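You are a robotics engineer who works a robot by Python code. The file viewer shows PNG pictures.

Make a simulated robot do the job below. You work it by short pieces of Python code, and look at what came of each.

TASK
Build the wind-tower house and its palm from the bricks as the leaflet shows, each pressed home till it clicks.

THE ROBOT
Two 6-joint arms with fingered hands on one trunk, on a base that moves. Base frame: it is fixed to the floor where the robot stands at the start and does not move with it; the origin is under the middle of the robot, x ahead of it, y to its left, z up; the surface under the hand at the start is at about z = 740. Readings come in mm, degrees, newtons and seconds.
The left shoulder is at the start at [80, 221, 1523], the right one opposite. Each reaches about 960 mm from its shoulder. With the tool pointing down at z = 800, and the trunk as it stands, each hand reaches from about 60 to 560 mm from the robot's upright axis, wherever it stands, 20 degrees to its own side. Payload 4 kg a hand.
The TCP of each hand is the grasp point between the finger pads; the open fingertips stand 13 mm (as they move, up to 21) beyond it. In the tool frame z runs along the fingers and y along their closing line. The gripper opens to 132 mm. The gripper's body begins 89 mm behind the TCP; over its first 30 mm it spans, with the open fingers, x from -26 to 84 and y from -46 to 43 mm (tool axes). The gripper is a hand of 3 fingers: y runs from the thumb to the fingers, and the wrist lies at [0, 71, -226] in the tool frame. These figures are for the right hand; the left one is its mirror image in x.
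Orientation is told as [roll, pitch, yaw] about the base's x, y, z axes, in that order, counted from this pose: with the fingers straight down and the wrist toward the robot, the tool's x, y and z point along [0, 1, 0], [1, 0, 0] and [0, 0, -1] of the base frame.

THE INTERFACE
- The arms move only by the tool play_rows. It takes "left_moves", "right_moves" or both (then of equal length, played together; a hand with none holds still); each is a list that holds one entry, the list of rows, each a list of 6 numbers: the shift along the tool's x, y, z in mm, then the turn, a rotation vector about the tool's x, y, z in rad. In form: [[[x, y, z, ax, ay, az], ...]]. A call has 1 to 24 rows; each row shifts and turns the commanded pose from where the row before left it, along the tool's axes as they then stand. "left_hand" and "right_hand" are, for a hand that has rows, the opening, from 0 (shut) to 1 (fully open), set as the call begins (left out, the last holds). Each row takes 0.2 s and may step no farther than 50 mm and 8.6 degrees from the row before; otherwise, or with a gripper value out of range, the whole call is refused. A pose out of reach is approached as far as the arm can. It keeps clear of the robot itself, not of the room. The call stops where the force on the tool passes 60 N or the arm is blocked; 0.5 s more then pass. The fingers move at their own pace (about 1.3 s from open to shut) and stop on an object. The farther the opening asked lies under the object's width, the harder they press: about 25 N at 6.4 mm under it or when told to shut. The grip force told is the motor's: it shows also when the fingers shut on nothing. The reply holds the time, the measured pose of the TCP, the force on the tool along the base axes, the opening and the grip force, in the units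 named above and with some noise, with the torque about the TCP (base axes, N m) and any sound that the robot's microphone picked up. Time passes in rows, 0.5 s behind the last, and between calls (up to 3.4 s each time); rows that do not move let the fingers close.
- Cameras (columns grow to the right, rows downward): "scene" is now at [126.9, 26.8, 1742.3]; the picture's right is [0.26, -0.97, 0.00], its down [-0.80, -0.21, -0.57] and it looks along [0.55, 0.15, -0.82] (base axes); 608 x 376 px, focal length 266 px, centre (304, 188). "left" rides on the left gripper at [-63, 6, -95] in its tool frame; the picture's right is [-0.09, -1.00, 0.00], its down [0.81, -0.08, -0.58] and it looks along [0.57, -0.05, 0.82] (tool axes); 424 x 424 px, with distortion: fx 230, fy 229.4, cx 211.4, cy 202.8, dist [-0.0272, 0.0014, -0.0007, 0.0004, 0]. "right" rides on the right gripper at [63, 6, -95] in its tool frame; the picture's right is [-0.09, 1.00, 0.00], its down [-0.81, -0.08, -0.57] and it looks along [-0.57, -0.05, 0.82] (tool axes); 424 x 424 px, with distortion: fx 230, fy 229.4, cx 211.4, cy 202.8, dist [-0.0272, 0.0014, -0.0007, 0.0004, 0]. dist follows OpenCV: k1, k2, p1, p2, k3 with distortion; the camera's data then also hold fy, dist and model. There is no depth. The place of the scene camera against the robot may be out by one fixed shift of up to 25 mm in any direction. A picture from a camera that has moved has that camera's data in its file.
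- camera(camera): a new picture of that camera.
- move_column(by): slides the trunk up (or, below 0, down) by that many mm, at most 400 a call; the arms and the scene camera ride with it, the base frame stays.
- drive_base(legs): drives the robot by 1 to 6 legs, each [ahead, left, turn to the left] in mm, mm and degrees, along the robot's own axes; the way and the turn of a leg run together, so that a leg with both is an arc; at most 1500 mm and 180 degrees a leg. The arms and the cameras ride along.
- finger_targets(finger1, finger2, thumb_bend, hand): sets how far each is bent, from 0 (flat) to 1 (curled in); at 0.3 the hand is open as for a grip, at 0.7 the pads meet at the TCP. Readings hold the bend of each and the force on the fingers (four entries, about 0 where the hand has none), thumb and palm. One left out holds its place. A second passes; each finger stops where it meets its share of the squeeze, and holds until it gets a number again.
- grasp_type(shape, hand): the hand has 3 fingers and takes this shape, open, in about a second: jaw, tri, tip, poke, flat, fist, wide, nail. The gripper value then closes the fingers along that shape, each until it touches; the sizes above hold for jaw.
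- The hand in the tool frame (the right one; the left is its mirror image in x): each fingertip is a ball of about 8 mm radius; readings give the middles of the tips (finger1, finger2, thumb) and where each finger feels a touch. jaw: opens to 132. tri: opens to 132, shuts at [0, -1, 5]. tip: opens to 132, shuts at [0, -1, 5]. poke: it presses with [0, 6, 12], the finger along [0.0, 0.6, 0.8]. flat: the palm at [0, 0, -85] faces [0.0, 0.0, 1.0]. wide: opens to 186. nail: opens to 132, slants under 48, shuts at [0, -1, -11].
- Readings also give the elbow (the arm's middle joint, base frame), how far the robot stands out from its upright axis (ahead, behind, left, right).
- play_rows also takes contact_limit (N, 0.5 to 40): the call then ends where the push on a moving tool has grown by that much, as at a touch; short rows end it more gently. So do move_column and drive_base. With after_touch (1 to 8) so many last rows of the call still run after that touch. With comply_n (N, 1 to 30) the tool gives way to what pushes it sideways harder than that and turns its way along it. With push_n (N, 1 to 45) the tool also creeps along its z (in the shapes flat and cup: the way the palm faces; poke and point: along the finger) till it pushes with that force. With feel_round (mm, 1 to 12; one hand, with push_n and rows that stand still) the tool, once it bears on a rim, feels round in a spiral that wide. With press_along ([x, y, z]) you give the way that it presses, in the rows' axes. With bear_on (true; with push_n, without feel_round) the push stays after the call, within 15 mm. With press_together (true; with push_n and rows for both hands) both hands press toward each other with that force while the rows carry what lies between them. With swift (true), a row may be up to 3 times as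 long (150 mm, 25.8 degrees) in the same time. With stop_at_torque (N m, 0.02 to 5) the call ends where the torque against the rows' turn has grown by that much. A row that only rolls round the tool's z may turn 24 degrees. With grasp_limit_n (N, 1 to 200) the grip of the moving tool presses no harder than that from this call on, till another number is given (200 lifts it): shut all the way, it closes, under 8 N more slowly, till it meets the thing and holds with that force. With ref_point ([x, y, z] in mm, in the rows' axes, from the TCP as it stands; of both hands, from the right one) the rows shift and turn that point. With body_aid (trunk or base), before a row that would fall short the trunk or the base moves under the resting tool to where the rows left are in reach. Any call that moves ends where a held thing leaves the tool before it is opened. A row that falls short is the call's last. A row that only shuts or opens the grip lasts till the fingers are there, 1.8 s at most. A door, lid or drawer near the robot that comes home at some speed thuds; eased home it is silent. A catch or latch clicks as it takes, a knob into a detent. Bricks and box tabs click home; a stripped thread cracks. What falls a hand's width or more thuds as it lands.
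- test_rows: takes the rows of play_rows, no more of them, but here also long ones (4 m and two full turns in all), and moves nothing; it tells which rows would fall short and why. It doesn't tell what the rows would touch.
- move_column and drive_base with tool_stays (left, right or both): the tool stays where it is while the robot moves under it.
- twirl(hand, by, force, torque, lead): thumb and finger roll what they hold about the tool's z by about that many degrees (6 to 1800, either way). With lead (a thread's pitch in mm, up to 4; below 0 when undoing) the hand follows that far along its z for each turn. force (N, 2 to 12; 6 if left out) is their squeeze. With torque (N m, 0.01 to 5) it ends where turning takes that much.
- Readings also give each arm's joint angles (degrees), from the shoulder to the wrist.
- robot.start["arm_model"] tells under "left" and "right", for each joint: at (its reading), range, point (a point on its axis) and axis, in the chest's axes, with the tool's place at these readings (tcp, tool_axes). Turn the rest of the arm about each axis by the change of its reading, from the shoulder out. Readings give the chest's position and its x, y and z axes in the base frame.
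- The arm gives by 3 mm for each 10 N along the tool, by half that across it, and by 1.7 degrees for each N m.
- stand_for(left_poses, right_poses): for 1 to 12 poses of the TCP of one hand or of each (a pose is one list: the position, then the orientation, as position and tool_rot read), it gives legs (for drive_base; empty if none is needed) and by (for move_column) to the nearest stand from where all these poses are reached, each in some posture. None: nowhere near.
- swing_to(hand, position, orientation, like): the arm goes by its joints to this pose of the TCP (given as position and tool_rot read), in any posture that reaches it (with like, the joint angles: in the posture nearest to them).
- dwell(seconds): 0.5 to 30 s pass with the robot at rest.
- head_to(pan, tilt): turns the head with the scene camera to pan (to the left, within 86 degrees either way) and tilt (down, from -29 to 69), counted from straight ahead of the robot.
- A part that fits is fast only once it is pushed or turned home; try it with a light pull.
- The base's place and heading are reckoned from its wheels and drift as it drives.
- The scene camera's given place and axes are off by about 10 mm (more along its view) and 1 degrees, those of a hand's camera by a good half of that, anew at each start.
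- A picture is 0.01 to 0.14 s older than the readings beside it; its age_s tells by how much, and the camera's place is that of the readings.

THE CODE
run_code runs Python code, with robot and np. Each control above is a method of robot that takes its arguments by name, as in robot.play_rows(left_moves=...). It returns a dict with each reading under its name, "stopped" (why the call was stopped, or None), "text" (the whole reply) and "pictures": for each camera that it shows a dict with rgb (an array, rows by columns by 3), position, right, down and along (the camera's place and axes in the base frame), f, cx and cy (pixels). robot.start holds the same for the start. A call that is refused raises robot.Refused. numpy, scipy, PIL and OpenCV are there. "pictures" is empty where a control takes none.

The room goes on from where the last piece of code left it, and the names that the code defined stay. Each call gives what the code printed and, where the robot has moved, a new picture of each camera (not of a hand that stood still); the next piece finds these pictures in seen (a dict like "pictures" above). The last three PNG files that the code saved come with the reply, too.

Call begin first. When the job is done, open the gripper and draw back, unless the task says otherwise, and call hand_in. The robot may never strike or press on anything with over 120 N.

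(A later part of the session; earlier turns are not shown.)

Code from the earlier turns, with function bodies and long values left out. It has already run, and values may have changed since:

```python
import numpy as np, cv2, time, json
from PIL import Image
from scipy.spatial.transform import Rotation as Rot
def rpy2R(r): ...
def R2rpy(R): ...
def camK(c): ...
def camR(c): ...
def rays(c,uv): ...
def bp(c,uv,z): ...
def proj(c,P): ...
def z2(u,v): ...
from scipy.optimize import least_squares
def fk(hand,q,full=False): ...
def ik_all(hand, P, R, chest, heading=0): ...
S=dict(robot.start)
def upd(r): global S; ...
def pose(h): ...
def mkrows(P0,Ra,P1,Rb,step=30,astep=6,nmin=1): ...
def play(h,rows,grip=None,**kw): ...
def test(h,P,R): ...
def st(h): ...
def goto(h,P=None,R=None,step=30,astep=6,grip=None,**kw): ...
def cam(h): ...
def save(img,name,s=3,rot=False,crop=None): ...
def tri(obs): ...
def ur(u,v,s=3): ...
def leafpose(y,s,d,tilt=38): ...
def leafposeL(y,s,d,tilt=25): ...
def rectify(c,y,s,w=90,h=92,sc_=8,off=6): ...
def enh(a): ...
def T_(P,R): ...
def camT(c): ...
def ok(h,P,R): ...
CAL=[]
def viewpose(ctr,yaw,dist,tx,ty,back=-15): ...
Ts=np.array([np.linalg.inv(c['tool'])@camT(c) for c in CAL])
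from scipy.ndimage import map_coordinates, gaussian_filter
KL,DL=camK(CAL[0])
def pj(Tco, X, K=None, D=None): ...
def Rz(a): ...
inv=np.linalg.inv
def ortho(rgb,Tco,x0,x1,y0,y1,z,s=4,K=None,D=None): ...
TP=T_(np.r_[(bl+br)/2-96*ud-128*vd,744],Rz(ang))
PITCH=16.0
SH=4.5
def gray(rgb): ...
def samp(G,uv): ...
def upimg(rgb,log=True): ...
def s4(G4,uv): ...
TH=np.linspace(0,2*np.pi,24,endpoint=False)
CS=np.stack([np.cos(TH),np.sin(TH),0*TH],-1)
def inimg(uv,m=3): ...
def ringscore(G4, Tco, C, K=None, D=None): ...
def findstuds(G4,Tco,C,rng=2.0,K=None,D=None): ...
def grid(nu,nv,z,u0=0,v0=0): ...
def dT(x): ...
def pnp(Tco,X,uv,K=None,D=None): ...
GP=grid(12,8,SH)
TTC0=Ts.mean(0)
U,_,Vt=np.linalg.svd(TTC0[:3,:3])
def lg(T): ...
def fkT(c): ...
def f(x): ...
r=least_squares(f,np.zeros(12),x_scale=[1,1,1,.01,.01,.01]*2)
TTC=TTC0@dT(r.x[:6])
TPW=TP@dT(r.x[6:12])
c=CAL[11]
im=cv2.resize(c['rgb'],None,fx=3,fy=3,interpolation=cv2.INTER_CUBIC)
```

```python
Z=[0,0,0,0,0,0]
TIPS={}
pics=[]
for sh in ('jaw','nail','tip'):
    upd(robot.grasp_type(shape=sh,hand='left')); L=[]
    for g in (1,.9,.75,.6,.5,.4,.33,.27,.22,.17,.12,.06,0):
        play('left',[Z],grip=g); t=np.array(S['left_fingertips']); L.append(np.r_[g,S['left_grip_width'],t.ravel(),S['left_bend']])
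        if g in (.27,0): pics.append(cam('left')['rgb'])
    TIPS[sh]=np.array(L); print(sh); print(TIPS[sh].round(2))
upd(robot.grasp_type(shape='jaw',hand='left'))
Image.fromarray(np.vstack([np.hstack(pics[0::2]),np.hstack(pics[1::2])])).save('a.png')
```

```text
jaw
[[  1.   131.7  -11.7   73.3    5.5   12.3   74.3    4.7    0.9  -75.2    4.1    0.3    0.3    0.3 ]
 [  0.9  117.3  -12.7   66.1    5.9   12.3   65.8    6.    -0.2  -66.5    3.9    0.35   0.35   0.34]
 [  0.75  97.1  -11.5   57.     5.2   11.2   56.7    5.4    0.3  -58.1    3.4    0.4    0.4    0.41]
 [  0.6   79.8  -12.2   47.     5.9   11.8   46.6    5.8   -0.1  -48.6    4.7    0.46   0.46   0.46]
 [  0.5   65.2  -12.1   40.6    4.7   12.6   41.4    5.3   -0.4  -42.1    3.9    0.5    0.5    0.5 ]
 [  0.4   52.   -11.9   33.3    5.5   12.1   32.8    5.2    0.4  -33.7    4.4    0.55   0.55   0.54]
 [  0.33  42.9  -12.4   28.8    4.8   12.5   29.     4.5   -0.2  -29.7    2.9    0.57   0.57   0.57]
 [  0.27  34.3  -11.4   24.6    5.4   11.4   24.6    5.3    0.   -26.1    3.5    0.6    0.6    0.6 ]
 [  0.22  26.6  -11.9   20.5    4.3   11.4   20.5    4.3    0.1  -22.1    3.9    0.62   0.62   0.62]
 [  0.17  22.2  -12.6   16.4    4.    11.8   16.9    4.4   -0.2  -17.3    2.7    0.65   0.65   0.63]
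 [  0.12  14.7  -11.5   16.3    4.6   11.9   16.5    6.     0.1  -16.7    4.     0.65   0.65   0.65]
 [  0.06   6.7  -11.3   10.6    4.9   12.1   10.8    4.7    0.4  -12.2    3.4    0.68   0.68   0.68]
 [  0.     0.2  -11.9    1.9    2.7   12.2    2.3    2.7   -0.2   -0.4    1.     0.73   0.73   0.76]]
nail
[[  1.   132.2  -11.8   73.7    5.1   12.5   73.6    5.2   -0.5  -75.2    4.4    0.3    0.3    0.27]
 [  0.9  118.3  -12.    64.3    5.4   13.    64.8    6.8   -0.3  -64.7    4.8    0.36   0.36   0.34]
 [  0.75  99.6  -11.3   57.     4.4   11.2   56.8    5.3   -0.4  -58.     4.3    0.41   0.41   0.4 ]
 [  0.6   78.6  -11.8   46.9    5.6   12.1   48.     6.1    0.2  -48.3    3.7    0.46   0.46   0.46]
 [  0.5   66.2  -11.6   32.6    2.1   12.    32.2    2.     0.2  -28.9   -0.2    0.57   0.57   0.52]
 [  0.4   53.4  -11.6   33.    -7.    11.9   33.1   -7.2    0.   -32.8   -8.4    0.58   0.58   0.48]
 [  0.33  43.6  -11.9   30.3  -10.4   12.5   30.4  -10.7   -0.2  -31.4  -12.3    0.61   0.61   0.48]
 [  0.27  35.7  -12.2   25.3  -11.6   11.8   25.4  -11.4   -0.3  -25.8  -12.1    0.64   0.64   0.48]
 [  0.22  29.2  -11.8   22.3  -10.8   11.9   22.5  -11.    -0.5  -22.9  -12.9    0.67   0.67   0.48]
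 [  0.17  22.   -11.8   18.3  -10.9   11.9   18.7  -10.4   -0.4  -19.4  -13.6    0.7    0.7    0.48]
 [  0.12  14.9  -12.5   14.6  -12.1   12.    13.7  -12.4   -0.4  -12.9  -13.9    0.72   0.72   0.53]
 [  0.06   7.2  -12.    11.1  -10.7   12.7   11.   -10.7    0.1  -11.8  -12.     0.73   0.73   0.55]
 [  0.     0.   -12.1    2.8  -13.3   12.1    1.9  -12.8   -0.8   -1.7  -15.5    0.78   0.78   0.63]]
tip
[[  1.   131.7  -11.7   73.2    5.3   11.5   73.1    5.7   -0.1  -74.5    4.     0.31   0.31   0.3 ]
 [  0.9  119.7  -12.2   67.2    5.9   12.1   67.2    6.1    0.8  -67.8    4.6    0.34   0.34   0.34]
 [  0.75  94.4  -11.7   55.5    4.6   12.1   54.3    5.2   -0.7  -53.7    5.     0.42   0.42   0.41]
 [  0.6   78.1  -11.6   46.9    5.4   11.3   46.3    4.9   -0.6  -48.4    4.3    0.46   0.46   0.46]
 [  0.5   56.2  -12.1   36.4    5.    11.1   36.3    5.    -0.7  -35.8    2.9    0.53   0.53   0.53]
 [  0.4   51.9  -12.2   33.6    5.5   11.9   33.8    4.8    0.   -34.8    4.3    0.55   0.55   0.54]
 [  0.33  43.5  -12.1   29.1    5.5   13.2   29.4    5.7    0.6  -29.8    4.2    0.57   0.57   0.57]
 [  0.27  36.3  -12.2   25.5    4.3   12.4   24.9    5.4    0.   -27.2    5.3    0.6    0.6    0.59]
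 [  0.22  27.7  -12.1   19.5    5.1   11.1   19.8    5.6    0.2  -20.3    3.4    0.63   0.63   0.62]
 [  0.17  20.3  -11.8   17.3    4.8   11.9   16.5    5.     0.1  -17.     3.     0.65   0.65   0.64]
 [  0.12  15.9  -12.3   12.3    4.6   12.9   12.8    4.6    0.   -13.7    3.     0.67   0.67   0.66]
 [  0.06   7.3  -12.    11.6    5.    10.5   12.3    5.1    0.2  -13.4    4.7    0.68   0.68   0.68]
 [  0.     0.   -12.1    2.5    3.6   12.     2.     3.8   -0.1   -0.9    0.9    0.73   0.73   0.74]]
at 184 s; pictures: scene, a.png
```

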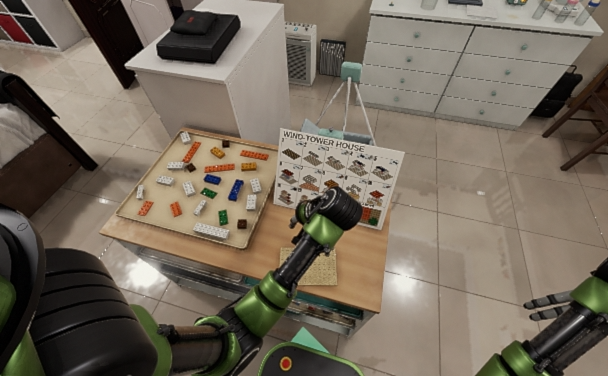

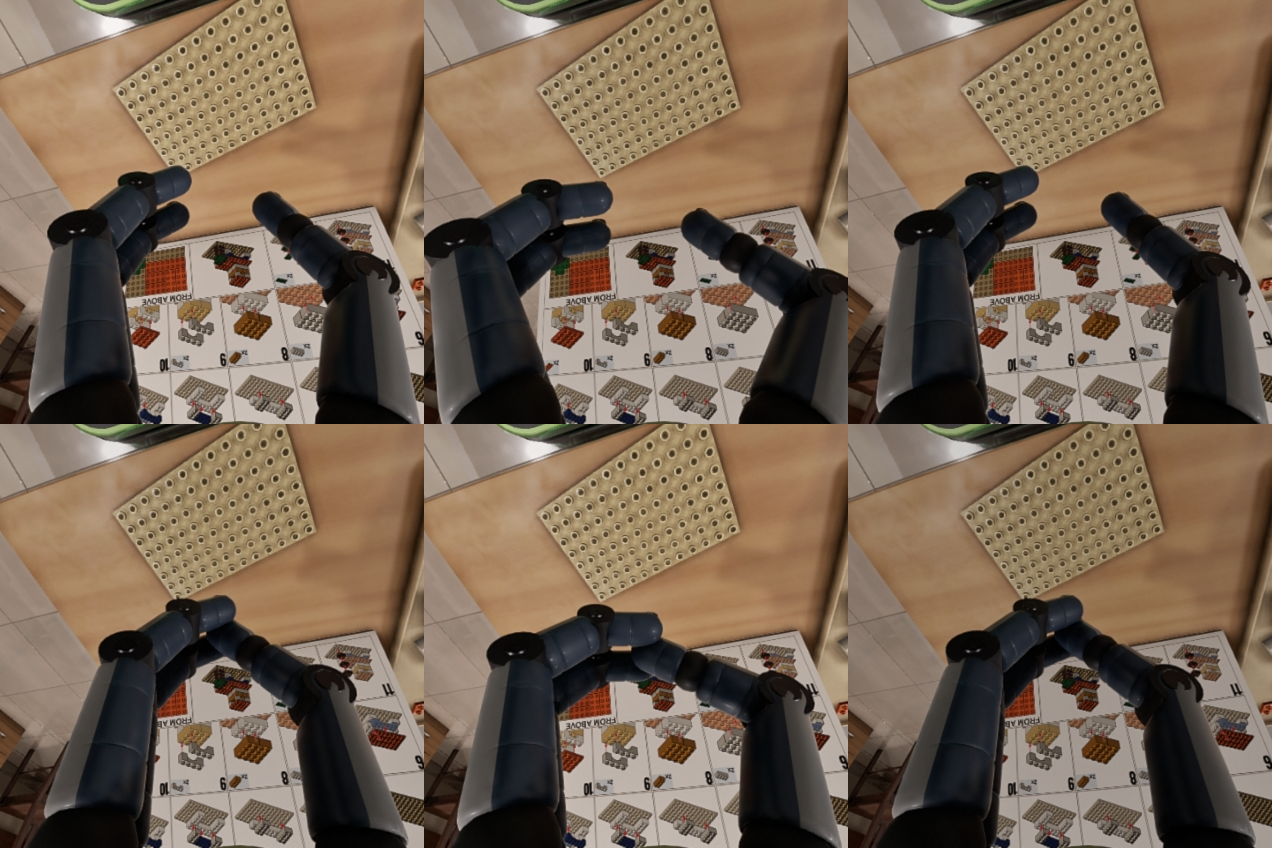

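```python
def bp_tool(uv,x):
    n=cv2.undistortPoints(np.array(uv,float).reshape(-1,1,2),KL,DL).reshape(-1,2); d=np.c_[n,np.ones(len(n))]@TTC[:3,:3].T; o=TTC[:3,3]
    return o+d*((x-o[0])/d[:,0])[:,None]
print(bp_tool([(177,181)],-12),bp_tool([(137,182),(80,228)],-21),bp_tool([(268,207),(296,236),(325,268)],0),bp_tool([(352,272)],-11))
def margin(h,P,yaw,chest,hd=0):
    s=ik_all(h,P,rpy2R([0,0,yaw]),chest,hd)
    s=[a for a in s if a[0][4]<0]
    return (s[0][1],s[0][0].astype(int).tolist()) if s else None
for ch in ([233,-250,1402],[150,-250,1450],[150,-150,1450],[230,-100,1500],[230,0,1450],[100,-300,1450]):
    print(ch)
    for P in ([680,-100,765],[680,-100,865],[640,-215,800]):
        print('  ',P,[margin('left',P,y,ch) for y in (-165.5,-75.5,104.5)])
```

```text
[[-12.     24.335   4.238]] [[-21.     38.674 -14.927]
 [-21.     48.171 -45.112]] [[  0.    -25.884   4.85 ]
 [  0.    -34.987 -17.565]
 [  0.    -41.71  -36.167]] [[-11.    -42.813 -46.835]]
[233, -250, 1402]
   [680, -100, 765] [(29, [-16, -10, 100, -23, -57, -143]), (4, [-20, 5, 84, -35, -111, -62]), (34, [0, -4, 94, 39, -81, 102])]
   [680, -100, 865] [(23, [-16, -9, 116, -20, -72, -149]), (-9, [-20, 5, 100, -40, -124, -74]), (21, [0, -3, 110, 39, -94, 112])]
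   [640, -215, 800] [(43, [-38, -8, 104, -32, -72, -124]), (-9, [-36, 7, 87, -29, -124, -50]), (41, [-20, -7, 103, 33, -74, 122])]
[150, -250, 1450]
   [680, -100, 765] [(30, [-13, 4, 78, -24, -47, -142]), (18, [-16, 21, 54, -34, -97, -57]), (42, [0, 11, 69, 41, -73, 94])]
   [680, -100, 865] [(22, [-13, 2, 96, -19, -63, -150]), (2, [-16, 17, 77, -37, -113, -68]), (29, [0, 8, 89, 39, -86, 106])]
   [640, -215, 800] [(46, [-30, 3, 84, -31, -61, -126]), (5, [-30, 21, 61, -29, -110, -48]), (47, [-16, 5, 81, 37, -68, 113])]
[150, -150, 1450]
   [680, -100, 765] [(46, [-26, 9, 71, -32, -52, -126]), (18, [-27, 30, 39, -29, -97, -45]), (51, [-13, 13, 66, 39, -64, 104])]
   [680, -100, 865] [(36, [-26, 7, 90, -27, -67, -136]), (-1, [-27, 24, 67, -32, -116, -57]), (37, [-13, 10, 86, 36, -78, 116])]
   [640, -215, 800] [(50, [-41, 13, 72, -36, -65, -114]), (9, [-39, 34, 39, -23, -106, -36]), (49, [-29, 12, 73, 33, -60, 123])]
[230, -100, 1500]
   [680, -100, 765] [(62, [-38, 5, 67, -40, -53, -108]), (20, [-36, 26, 36, -24, -95, -34]), (62, [-23, 5, 67, 40, -53, 108])]
   [680, -100, 865] [(48, [-38, 1, 89, -33, -67, -121]), (-1, [-36, 17, 68, -27, -116, -45]), (48, [-23, 1, 89, 34, -67, 121])]
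   [640, -215, 800] [(50, [-53, 12, 64, -41, -65, -99]), (16, [-49, 36, 26, -17, -99, -24]), (42, [-40, 7, 70, 30, -48, 130])]
[230, 0, 1450]
   [680, -100, 765] [(51, [-48, 14, 64, -39, -64, -104]), (18, [-45, 39, 22, -19, -97, -27]), (46, [-35, 11, 69, 32, -52, 126])]
   [680, -100, 865] [(37, [-48, 11, 85, -35, -78, -116]), (-7, [-45, 28, 60, -23, -122, -37]), (36, [-35, 8, 89, 27, -67, 136])]
   [640, -215, 800] [(44, [-60, 26, 53, -41, -71, -95]), None, (28, [-49, 17, 66, 23, -48, 144])]
[100, -300, 1450]
   [680, -100, 765] [(21, [-5, 11, 69, -18, -43, -151]), (26, [-10, 30, 39, -36, -89, -59]), (42, [6, 21, 55, 42, -73, 87])]
   [680, -100, 865] [(14, [-5, 8, 89, -14, -60, -158]), (9, [-10, 24, 67, -37, -106, -72]), (27, [6, 17, 77, 40, -88, 99])]
   [640, -215, 800] [(37, [-21, 7, 79, -27, -55, -135]), (11, [-23, 25, 54, -32, -104, -53]), (43, [-8, 12, 73, 39, -72, 105])]
at 184 s; pictures: none, as the robot has not moved
```

```python
def toolT(h='left'): return T_(*pose(h))
def look(h='left',wait=0.0):
    if wait: upd(robot.dwell(seconds=wait))
    c=cam(h); Tt=toolT(h); c['tool']=Tt
    if h=='left':
        Tc=camT(c)@inv(TTC0); d=lg(inv(Tt)@Tc); d[3:]=np.radians(d[3:]); c['toolm']=Tt@dT(d*0.35); c['Twc']=c['toolm']@TTC
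    return c
def rel(h,d,rot=(0,0,0),n=1,**kw):
    # world-frame shift d, world-frame rotvec (deg)
    P,R=pose(h); R1=Rot.from_rotvec(np.radians(rot)).as_matrix()@R
    return play(h,mkrows(P,R,P+np.array(d,float),R1,step=30,astep=6,nmin=n),**kw)
def PW(u,v,z=0): return (TPW@[u,v,z,1])[:3]
YA=-165.5
goto('left',PW(96,-30,60),[0,0,YA],grip=0); st('left')
c=look(); save(c['rgb'],'a.png',2)
goto('left',PW(130,-22,25),[0,0,YA])
r=rel('left',[0,0,-26],n=13,contact_limit=3); st('left'); print(S['left_fingertips'],S['left_finger forces']); print(r['text'][:300])
rel('left',[0,0,15]); st('left')
```

```text
left P [568.3, -163.3, 805.8] rot [-0.3, 0.6, -165.7] F [-0.1, -0.6, -0.7] w 63.2 gf 0.0 q [-39, -22, 0, 116, -34, -71, -122] stop None
left P [581.2, -190.1, 752.7] rot [0.3, -0.2, -164.9] F [0.2, -0.5, 0.8] w 0.0 gf 25.3 q [-41, -17, 0, 104, -36, -67, -115] stop stopped in row 11 (left hand): the force on the tool changed by as much as was asked; the commanded pose now lies on the row's line, as far along as the tool got
[[-12.3, 2.0, 2.6], [11.4, 1.8, 2.9], [0.4, 0.9, 0.8]] [0.0, 0.0, 0.1, 0.0, 0.0, 0.0]
time_s: 190.9
left_position: [581.2, -190.1, 752.7]
left_tool_rot: [0.3, -0.2, -164.9]
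left_wrist_force: [0.2, -0.5, 0.8]
left_ft_torque: [0.0, -0.01, -0.06]
left_grip_width: 0.0
left_gripper_force: 25.3
left_shape: jaw
left_bend: [0.73, 0.73, 0.72]
left_finger forces: [0.0, 0.0, 0.1, 0.0, 0.0, 0.0]
left P [580.7, -188.3, 764.4] rot [0.3, -0.2, -165.0] F [0.4, -0.1, 0.4] w 0.0 gf 25.2 q [-42, -17, 0, 106, -35, -69, -116] stop None
at 192 s; pictures: scene, left, a.png
```

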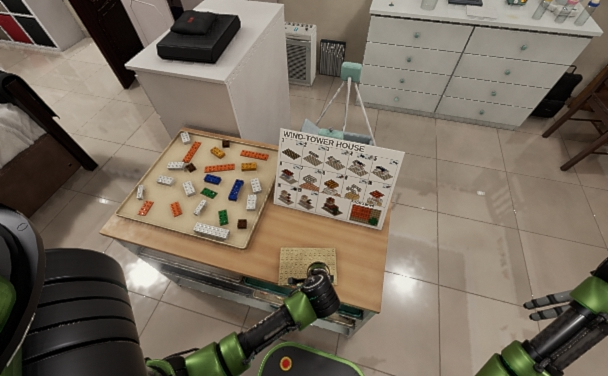

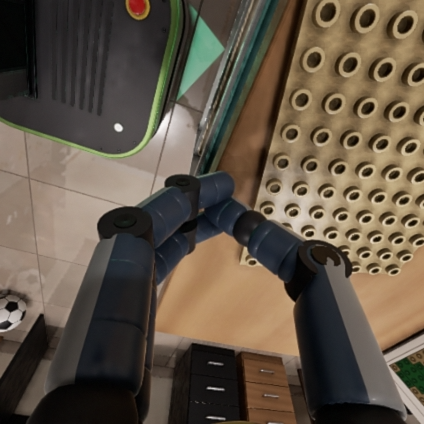

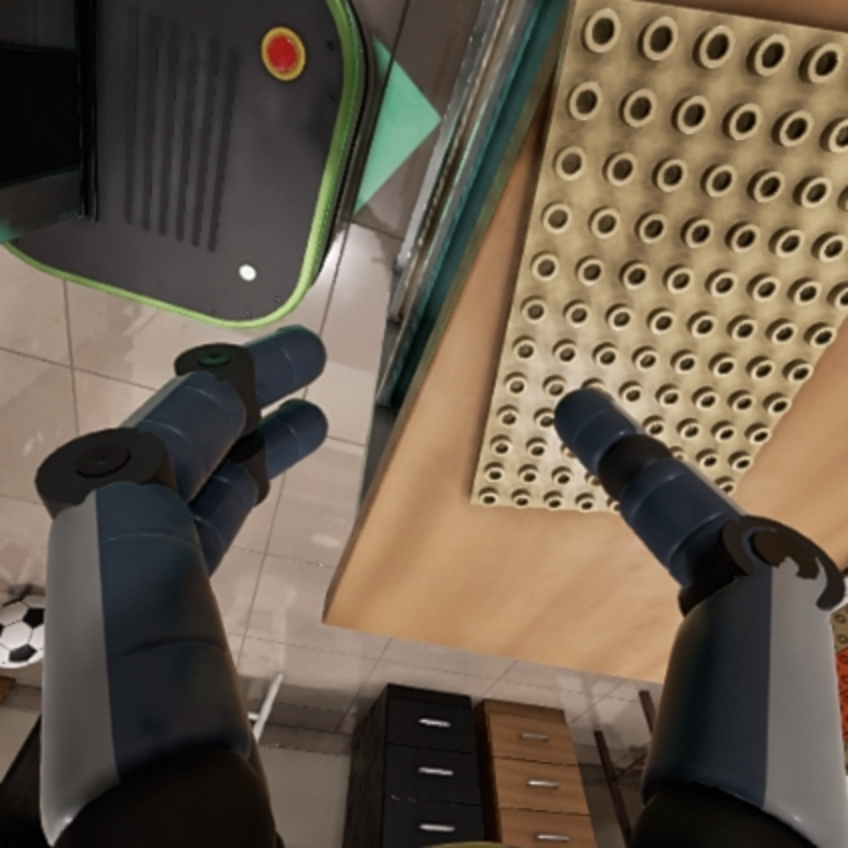

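```python
def fitplate(c,Tw,C=None,search=0,K=None,D=None):
    G4=upimg(c['rgb']); Tco=inv(c['Twc'])@Tw; C=GP if C is None else C
    if search:
        best=(-1,)
        for dx in np.arange(-search,search+.1,1.5):
            for dy in np.arange(-search,search+.1,1.5):
                Cc=C+[dx,dy,0]; v=inimg(pj(Tco,Cc),8); s_=ringscore(G4,Tco,Cc[v]).clip(0).sum()
                if s_>best[0]: best=(s_,dx,dy)
        Tco=Tco@T_([best[1],best[2],0],np.eye(3))
    for rng in (3,1.5,1):
        v=inimg(pj(Tco,C),10); C1,q,rad,res=findstuds(G4,Tco,C[v],rng); g=(q>0.45)&(res<0.35)
        uv=pj(Tco,C1[g]); X=C[v][g]; Tco,e=pnp(Tco,X,uv)
    return Tco,g.sum(),np.sqrt(np.median(e**2))*1.48
def pr(T): return np.r_[T[:3,3],Rot.from_matrix(T[:3,:3]).as_euler('xyz',degrees=True)].round(2)
goto('left',PW(96,-15,20),[0,0,YA])
P=PW(96,-15,0); P[2]=754; goto('left',P,[0,0,YA],step=4,contact_limit=3); st('left')
vdir=TPW[:3,1]
r=rel('left',vdir*14,n=10,contact_limit=3); st('left')
c=look(); Tco,n,e=fitplate(c,TPW@T_([0,5,0],np.eye(3)),search=6); print(pr(c['Twc']@Tco),n,e,pr(TPW))
```

```text
left P [578.0, -159.1, 753.7] rot [-0.3, 0.3, -165.6] F [0.9, -0.3, -0.2] w 0.0 gf 25.3 q [-37, -20, 0, 106, -35, -64, -119] stop None
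left P [590.6, -156.1, 755.8] rot [-0.3, 0.3, -165.6] F [-0.3, -0.3, 1.3] w 0.0 gf 24.8 q [-35, -19, 0, 106, -34, -63, -122] stop None
[569.63 -61.94 745.9    0.1    0.01 -75.41] 49 0.06389329874948907 [569.53 -61.54 745.64   0.     0.03 -75.45]
at 196 s; pictures: scene, left
```

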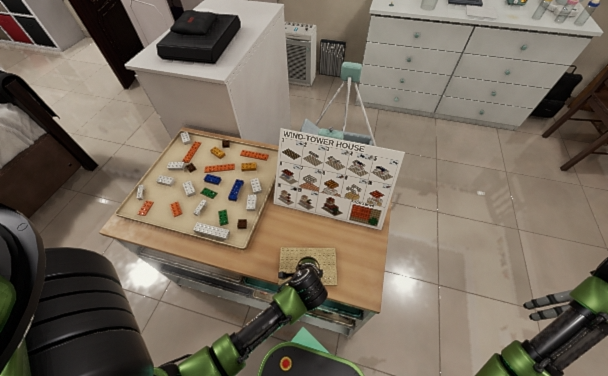

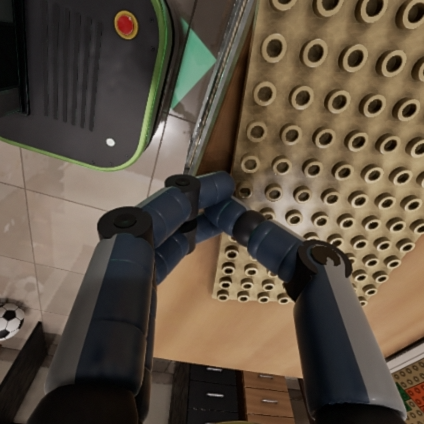

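```python
r=rel('left',vdir*6+[0,0,-1.5],n=8,contact_limit=3); st('left'); print(S['left_finger forces'])
c=look(wait=0.6); st('left'); print(S['left_mean force']); Tco,n,e=fitplate(c,TPW@T_([0,2,0],np.eye(3)),search=4.5); print(pr(c['Twc']@Tco),n,e,pr(TPW))
```

```text
left P [595.0, -156.2, 755.6] rot [-0.2, 0.4, -165.6] F [-0.1, 0.6, 3.5] w 0.0 gf 11.6 q [-34, -18, 0, 106, -33, -63, -122] stop stopped in row 6 (left hand): the force on the tool changed by as much as was asked; the commanded pose now lies on the row's line, as far along as the tool got
[0.0, 0.0, 0.1, 0.1, 0.1, 0.1]
left P [595.0, -156.2, 755.1] rot [-0.2, 0.4, -165.6] F [-0.1, 0.0, 1.9] w 0.0 gf 16.3 q [-34, -18, 0, 105, -33, -62, -122] stop None
[-1.07, 0.07, 3.6]
[574.4  -61.49 745.74   0.14  -0.09 -75.28] 52 0.07589958784079315 [569.53 -61.54 745.64   0.     0.03 -75.45]
at 198 s; pictures: scene, left
```

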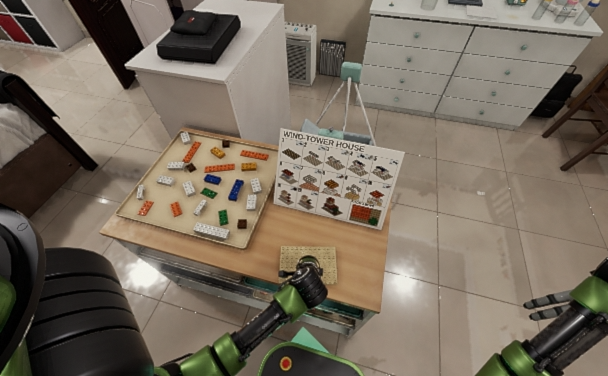

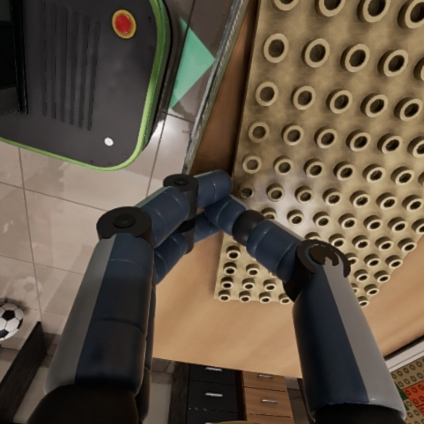

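```python
r=rel('left',[27,2,0],n=20,contact_limit=5); st('left')
rel('left',[-4,-1,6],n=3); rel('left',[0,0,40],n=3)
goto('left',PW(96,90,90),[0,0,-150],grip=1); c=look(wait=1)
Tco,n,e=fitplate(c,T_([32,2,0],np.eye(3))@TPW,search=6); print(pr(c['Twc']@Tco),n,e,pr(TPW))
Image.fromarray(ortho(c['rgb'],Tco,-20,212,-20,148,SH,s=4)).save('a.png')
```

```text
left P [620.5, -152.1, 753.5] rot [-0.3, 0.3, -165.6] F [0.3, 0.0, -0.1] w 0.0 gf 21.8 q [-31, -15, 0, 103, -32, -61, -126] stop None
[598.33 -57.42 745.63   0.01  -0.02 -74.38] 94 0.06742298694219424 [569.53 -61.54 745.64   0.     0.03 -75.45]
at 207 s; pictures: scene, left, a.png
```

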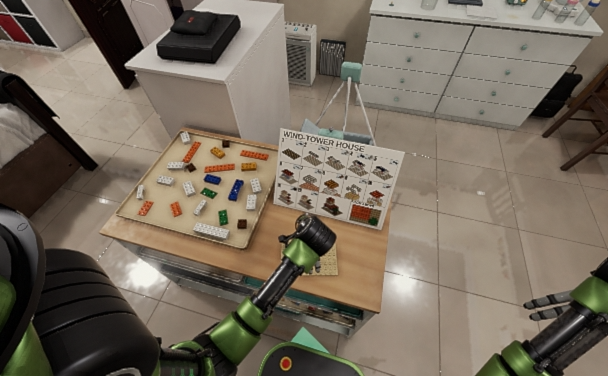

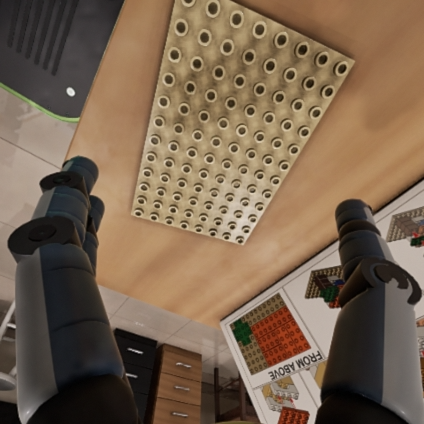

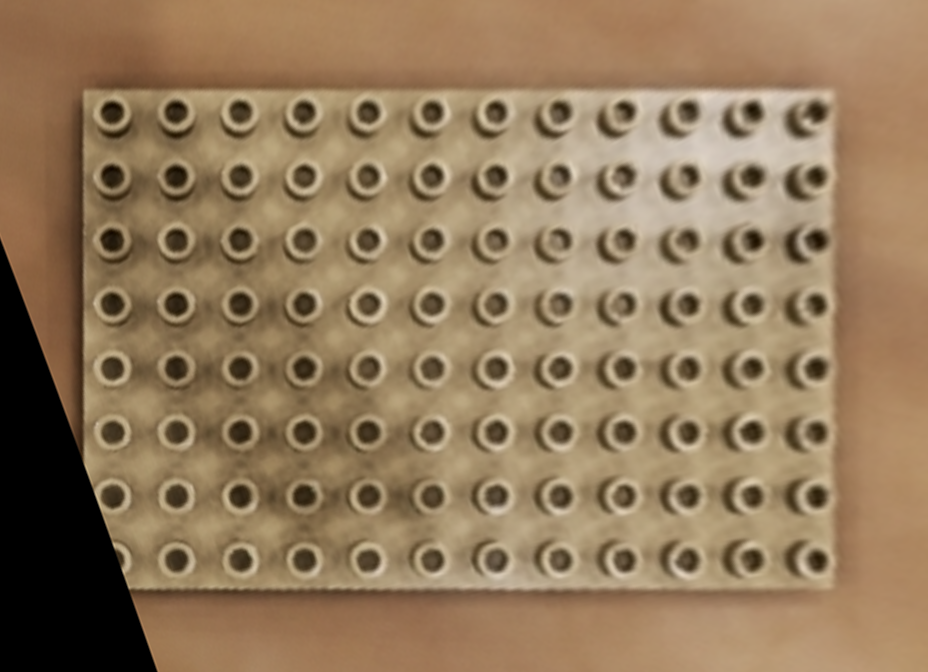

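```python
TPW=c['Twc']@Tco
goto('left',[690,-100,930],[0,0,-125])
r=upd(robot.move_column(by=30)); 
r=upd(robot.drive_base(legs=[[0,250,0]],contact_limit=15)); print(r['stopped'],S['robot x, y, heading'],S['chest position']); st('left')
upd(robot.grasp_type(shape='wide',hand='left'))
SV=[]
for P,yaw in [([760,170,900],-110),([760,430,900],-100),([930,430,900],-110),([930,200,900],-125)]:
    R=rpy2R([0,0,yaw])@Rot.from_euler('y',-12,degrees=True).as_matrix()
    if not ok('left',P,R): print('skip',P,test('left',P,R)); continue
    goto('left',P,R); SV.append(look(wait=.5)); st('left')
def tile(ims,nc): 
    ims=list(ims)
    while len(ims)%nc: ims.append(np.zeros_like(ims[0]))
    return np.vstack([np.hstack(ims[i:i+nc]) for i in range(0,len(ims),nc)])
save(tile([c['rgb'][::-1,::-1] for c in SV],2),'a.png',1.6)
```

```text
None [231.6, 7.8, -0.1] [234.7, 7.1, 1430.9]
left P [694.1, 159.7, 960.6] rot [0.0, 0.2, -124.9] F [-0.2, -0.2, -0.1] w 132.0 gf 0.0 q [-21, 1, 0, 118, -40, -103, -119] stop None
left P [758.6, 169.3, 901.1] rot [-11.9, -0.2, -110.1] F [0.5, 0.1, -0.4] w 185.5 gf 0.0 q [-17, 16, 0, 87, -43, -107, -109] stop None
left P [759.9, 430.6, 899.4] rot [-12.2, 0.2, -99.9] F [-0.1, -0.2, -0.2] w 185.5 gf 0.1 q [14, 18, 0, 84, -41, -92, -124] stop None
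left P [929.0, 428.5, 903.2] rot [-11.7, -0.2, -109.9] F [-0.3, 0.8, -0.3] w 185.5 gf 0.0 q [11, 51, 0, 29, -42, -71, -114] stop None
left P [929.6, 199.5, 899.6] rot [-12.4, 0.1, -125.1] F [-0.3, -0.1, -0.9] w 185.5 gf 0.1 q [-10, 44, 0, 42, -42, -80, -113] stop None
at 227 s; pictures: scene, right, left, a.png
```

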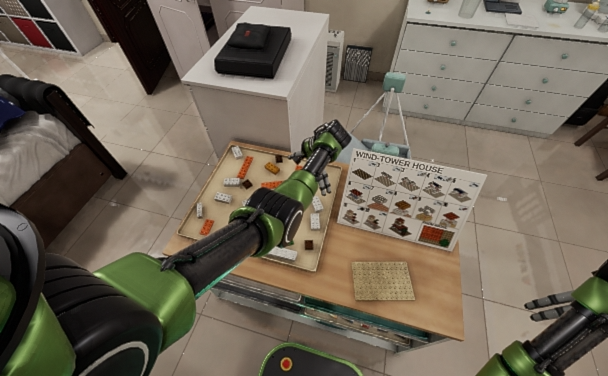

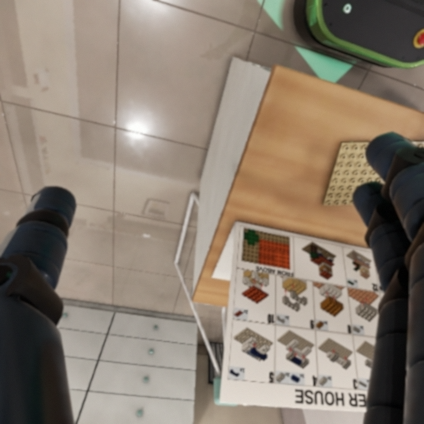

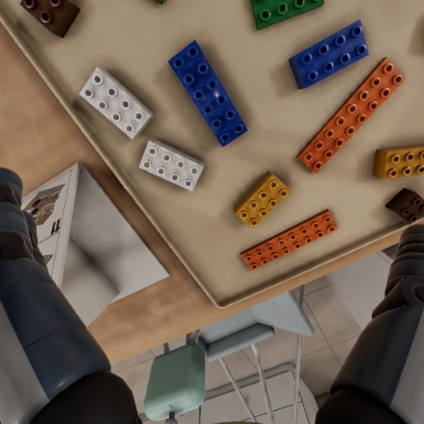

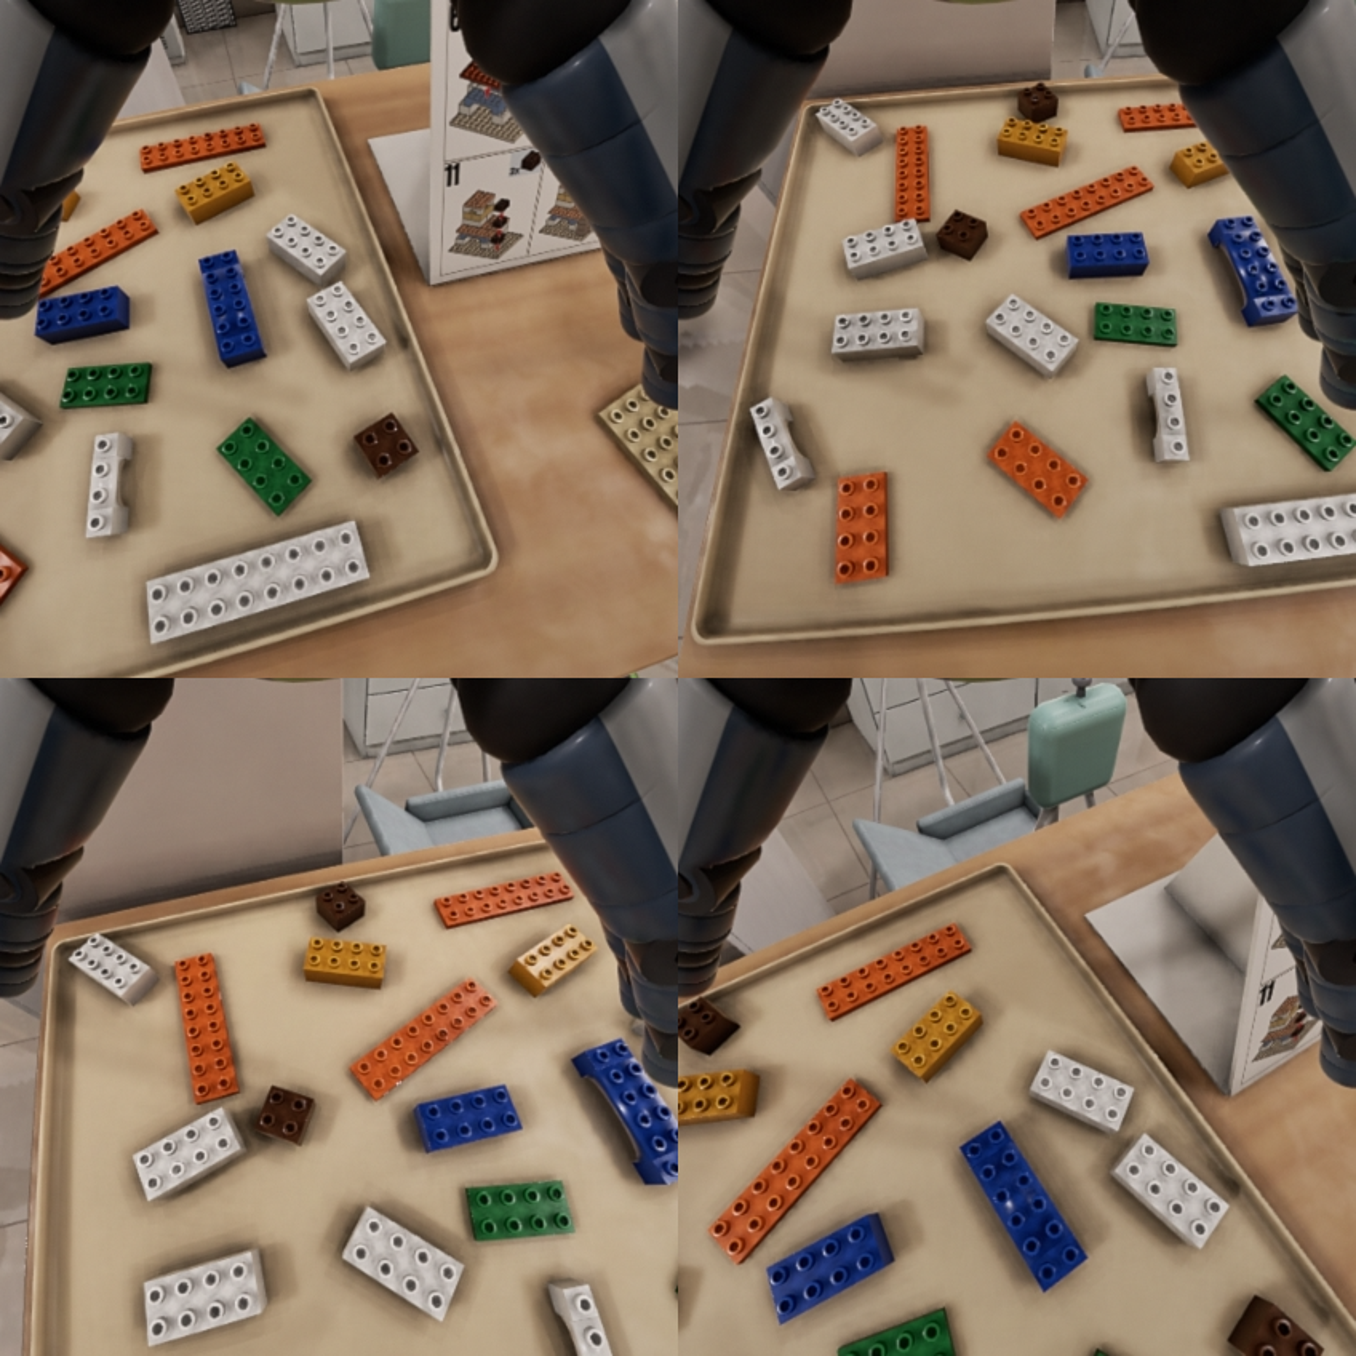

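```python
def orthoW(c,x0,x1,y0,y1,z,s=2):
    # picture: up = +x, right = -y
    T=inv(c['Twc'])@T_([0,0,0],Rz(-90))
    return ortho(c['rgb'],T,-y1,-y0,x0,x1,z,s)
def gridlab(im,x0,x1,y0,y1,s,stp=50):
    im=im.copy()
    for x in range(int(np.ceil(x0/stp)*stp),int(x1),stp):
        r_=int((x1-x)*s); cv2.line(im,(0,r_),(im.shape[1],r_),(0,255,255),1); cv2.putText(im,str(x),(2,r_-2),0,.45,(255,0,255),1)
    for y in range(int(np.ceil(y0/stp)*stp),int(y1),stp):
        c_=int((y1-y)*s); cv2.line(im,(c_,0),(c_,im.shape[0]),(0,255,255),1); cv2.putText(im,str(y),(c_+2,12),0,.45,(255,0,255),1)
    return im
bx=(630,1170,50,640)
O=[orthoW(c,*bx,758,2) for c in SV]
M=O[0].copy(); rx=int((1170-880)*2); cy_=int((640-345)*2)
M[rx:,:cy_]=O[1][rx:,:cy_]; M[:rx,:cy_+100]=O[2][:rx,:cy_+100]; M[:rx,cy_+100:]=O[3][:rx,cy_+100:]
Image.fromarray(gridlab(M,*bx,2)).save('a.png')
```

```text
at 227 s; pictures: a.png
```

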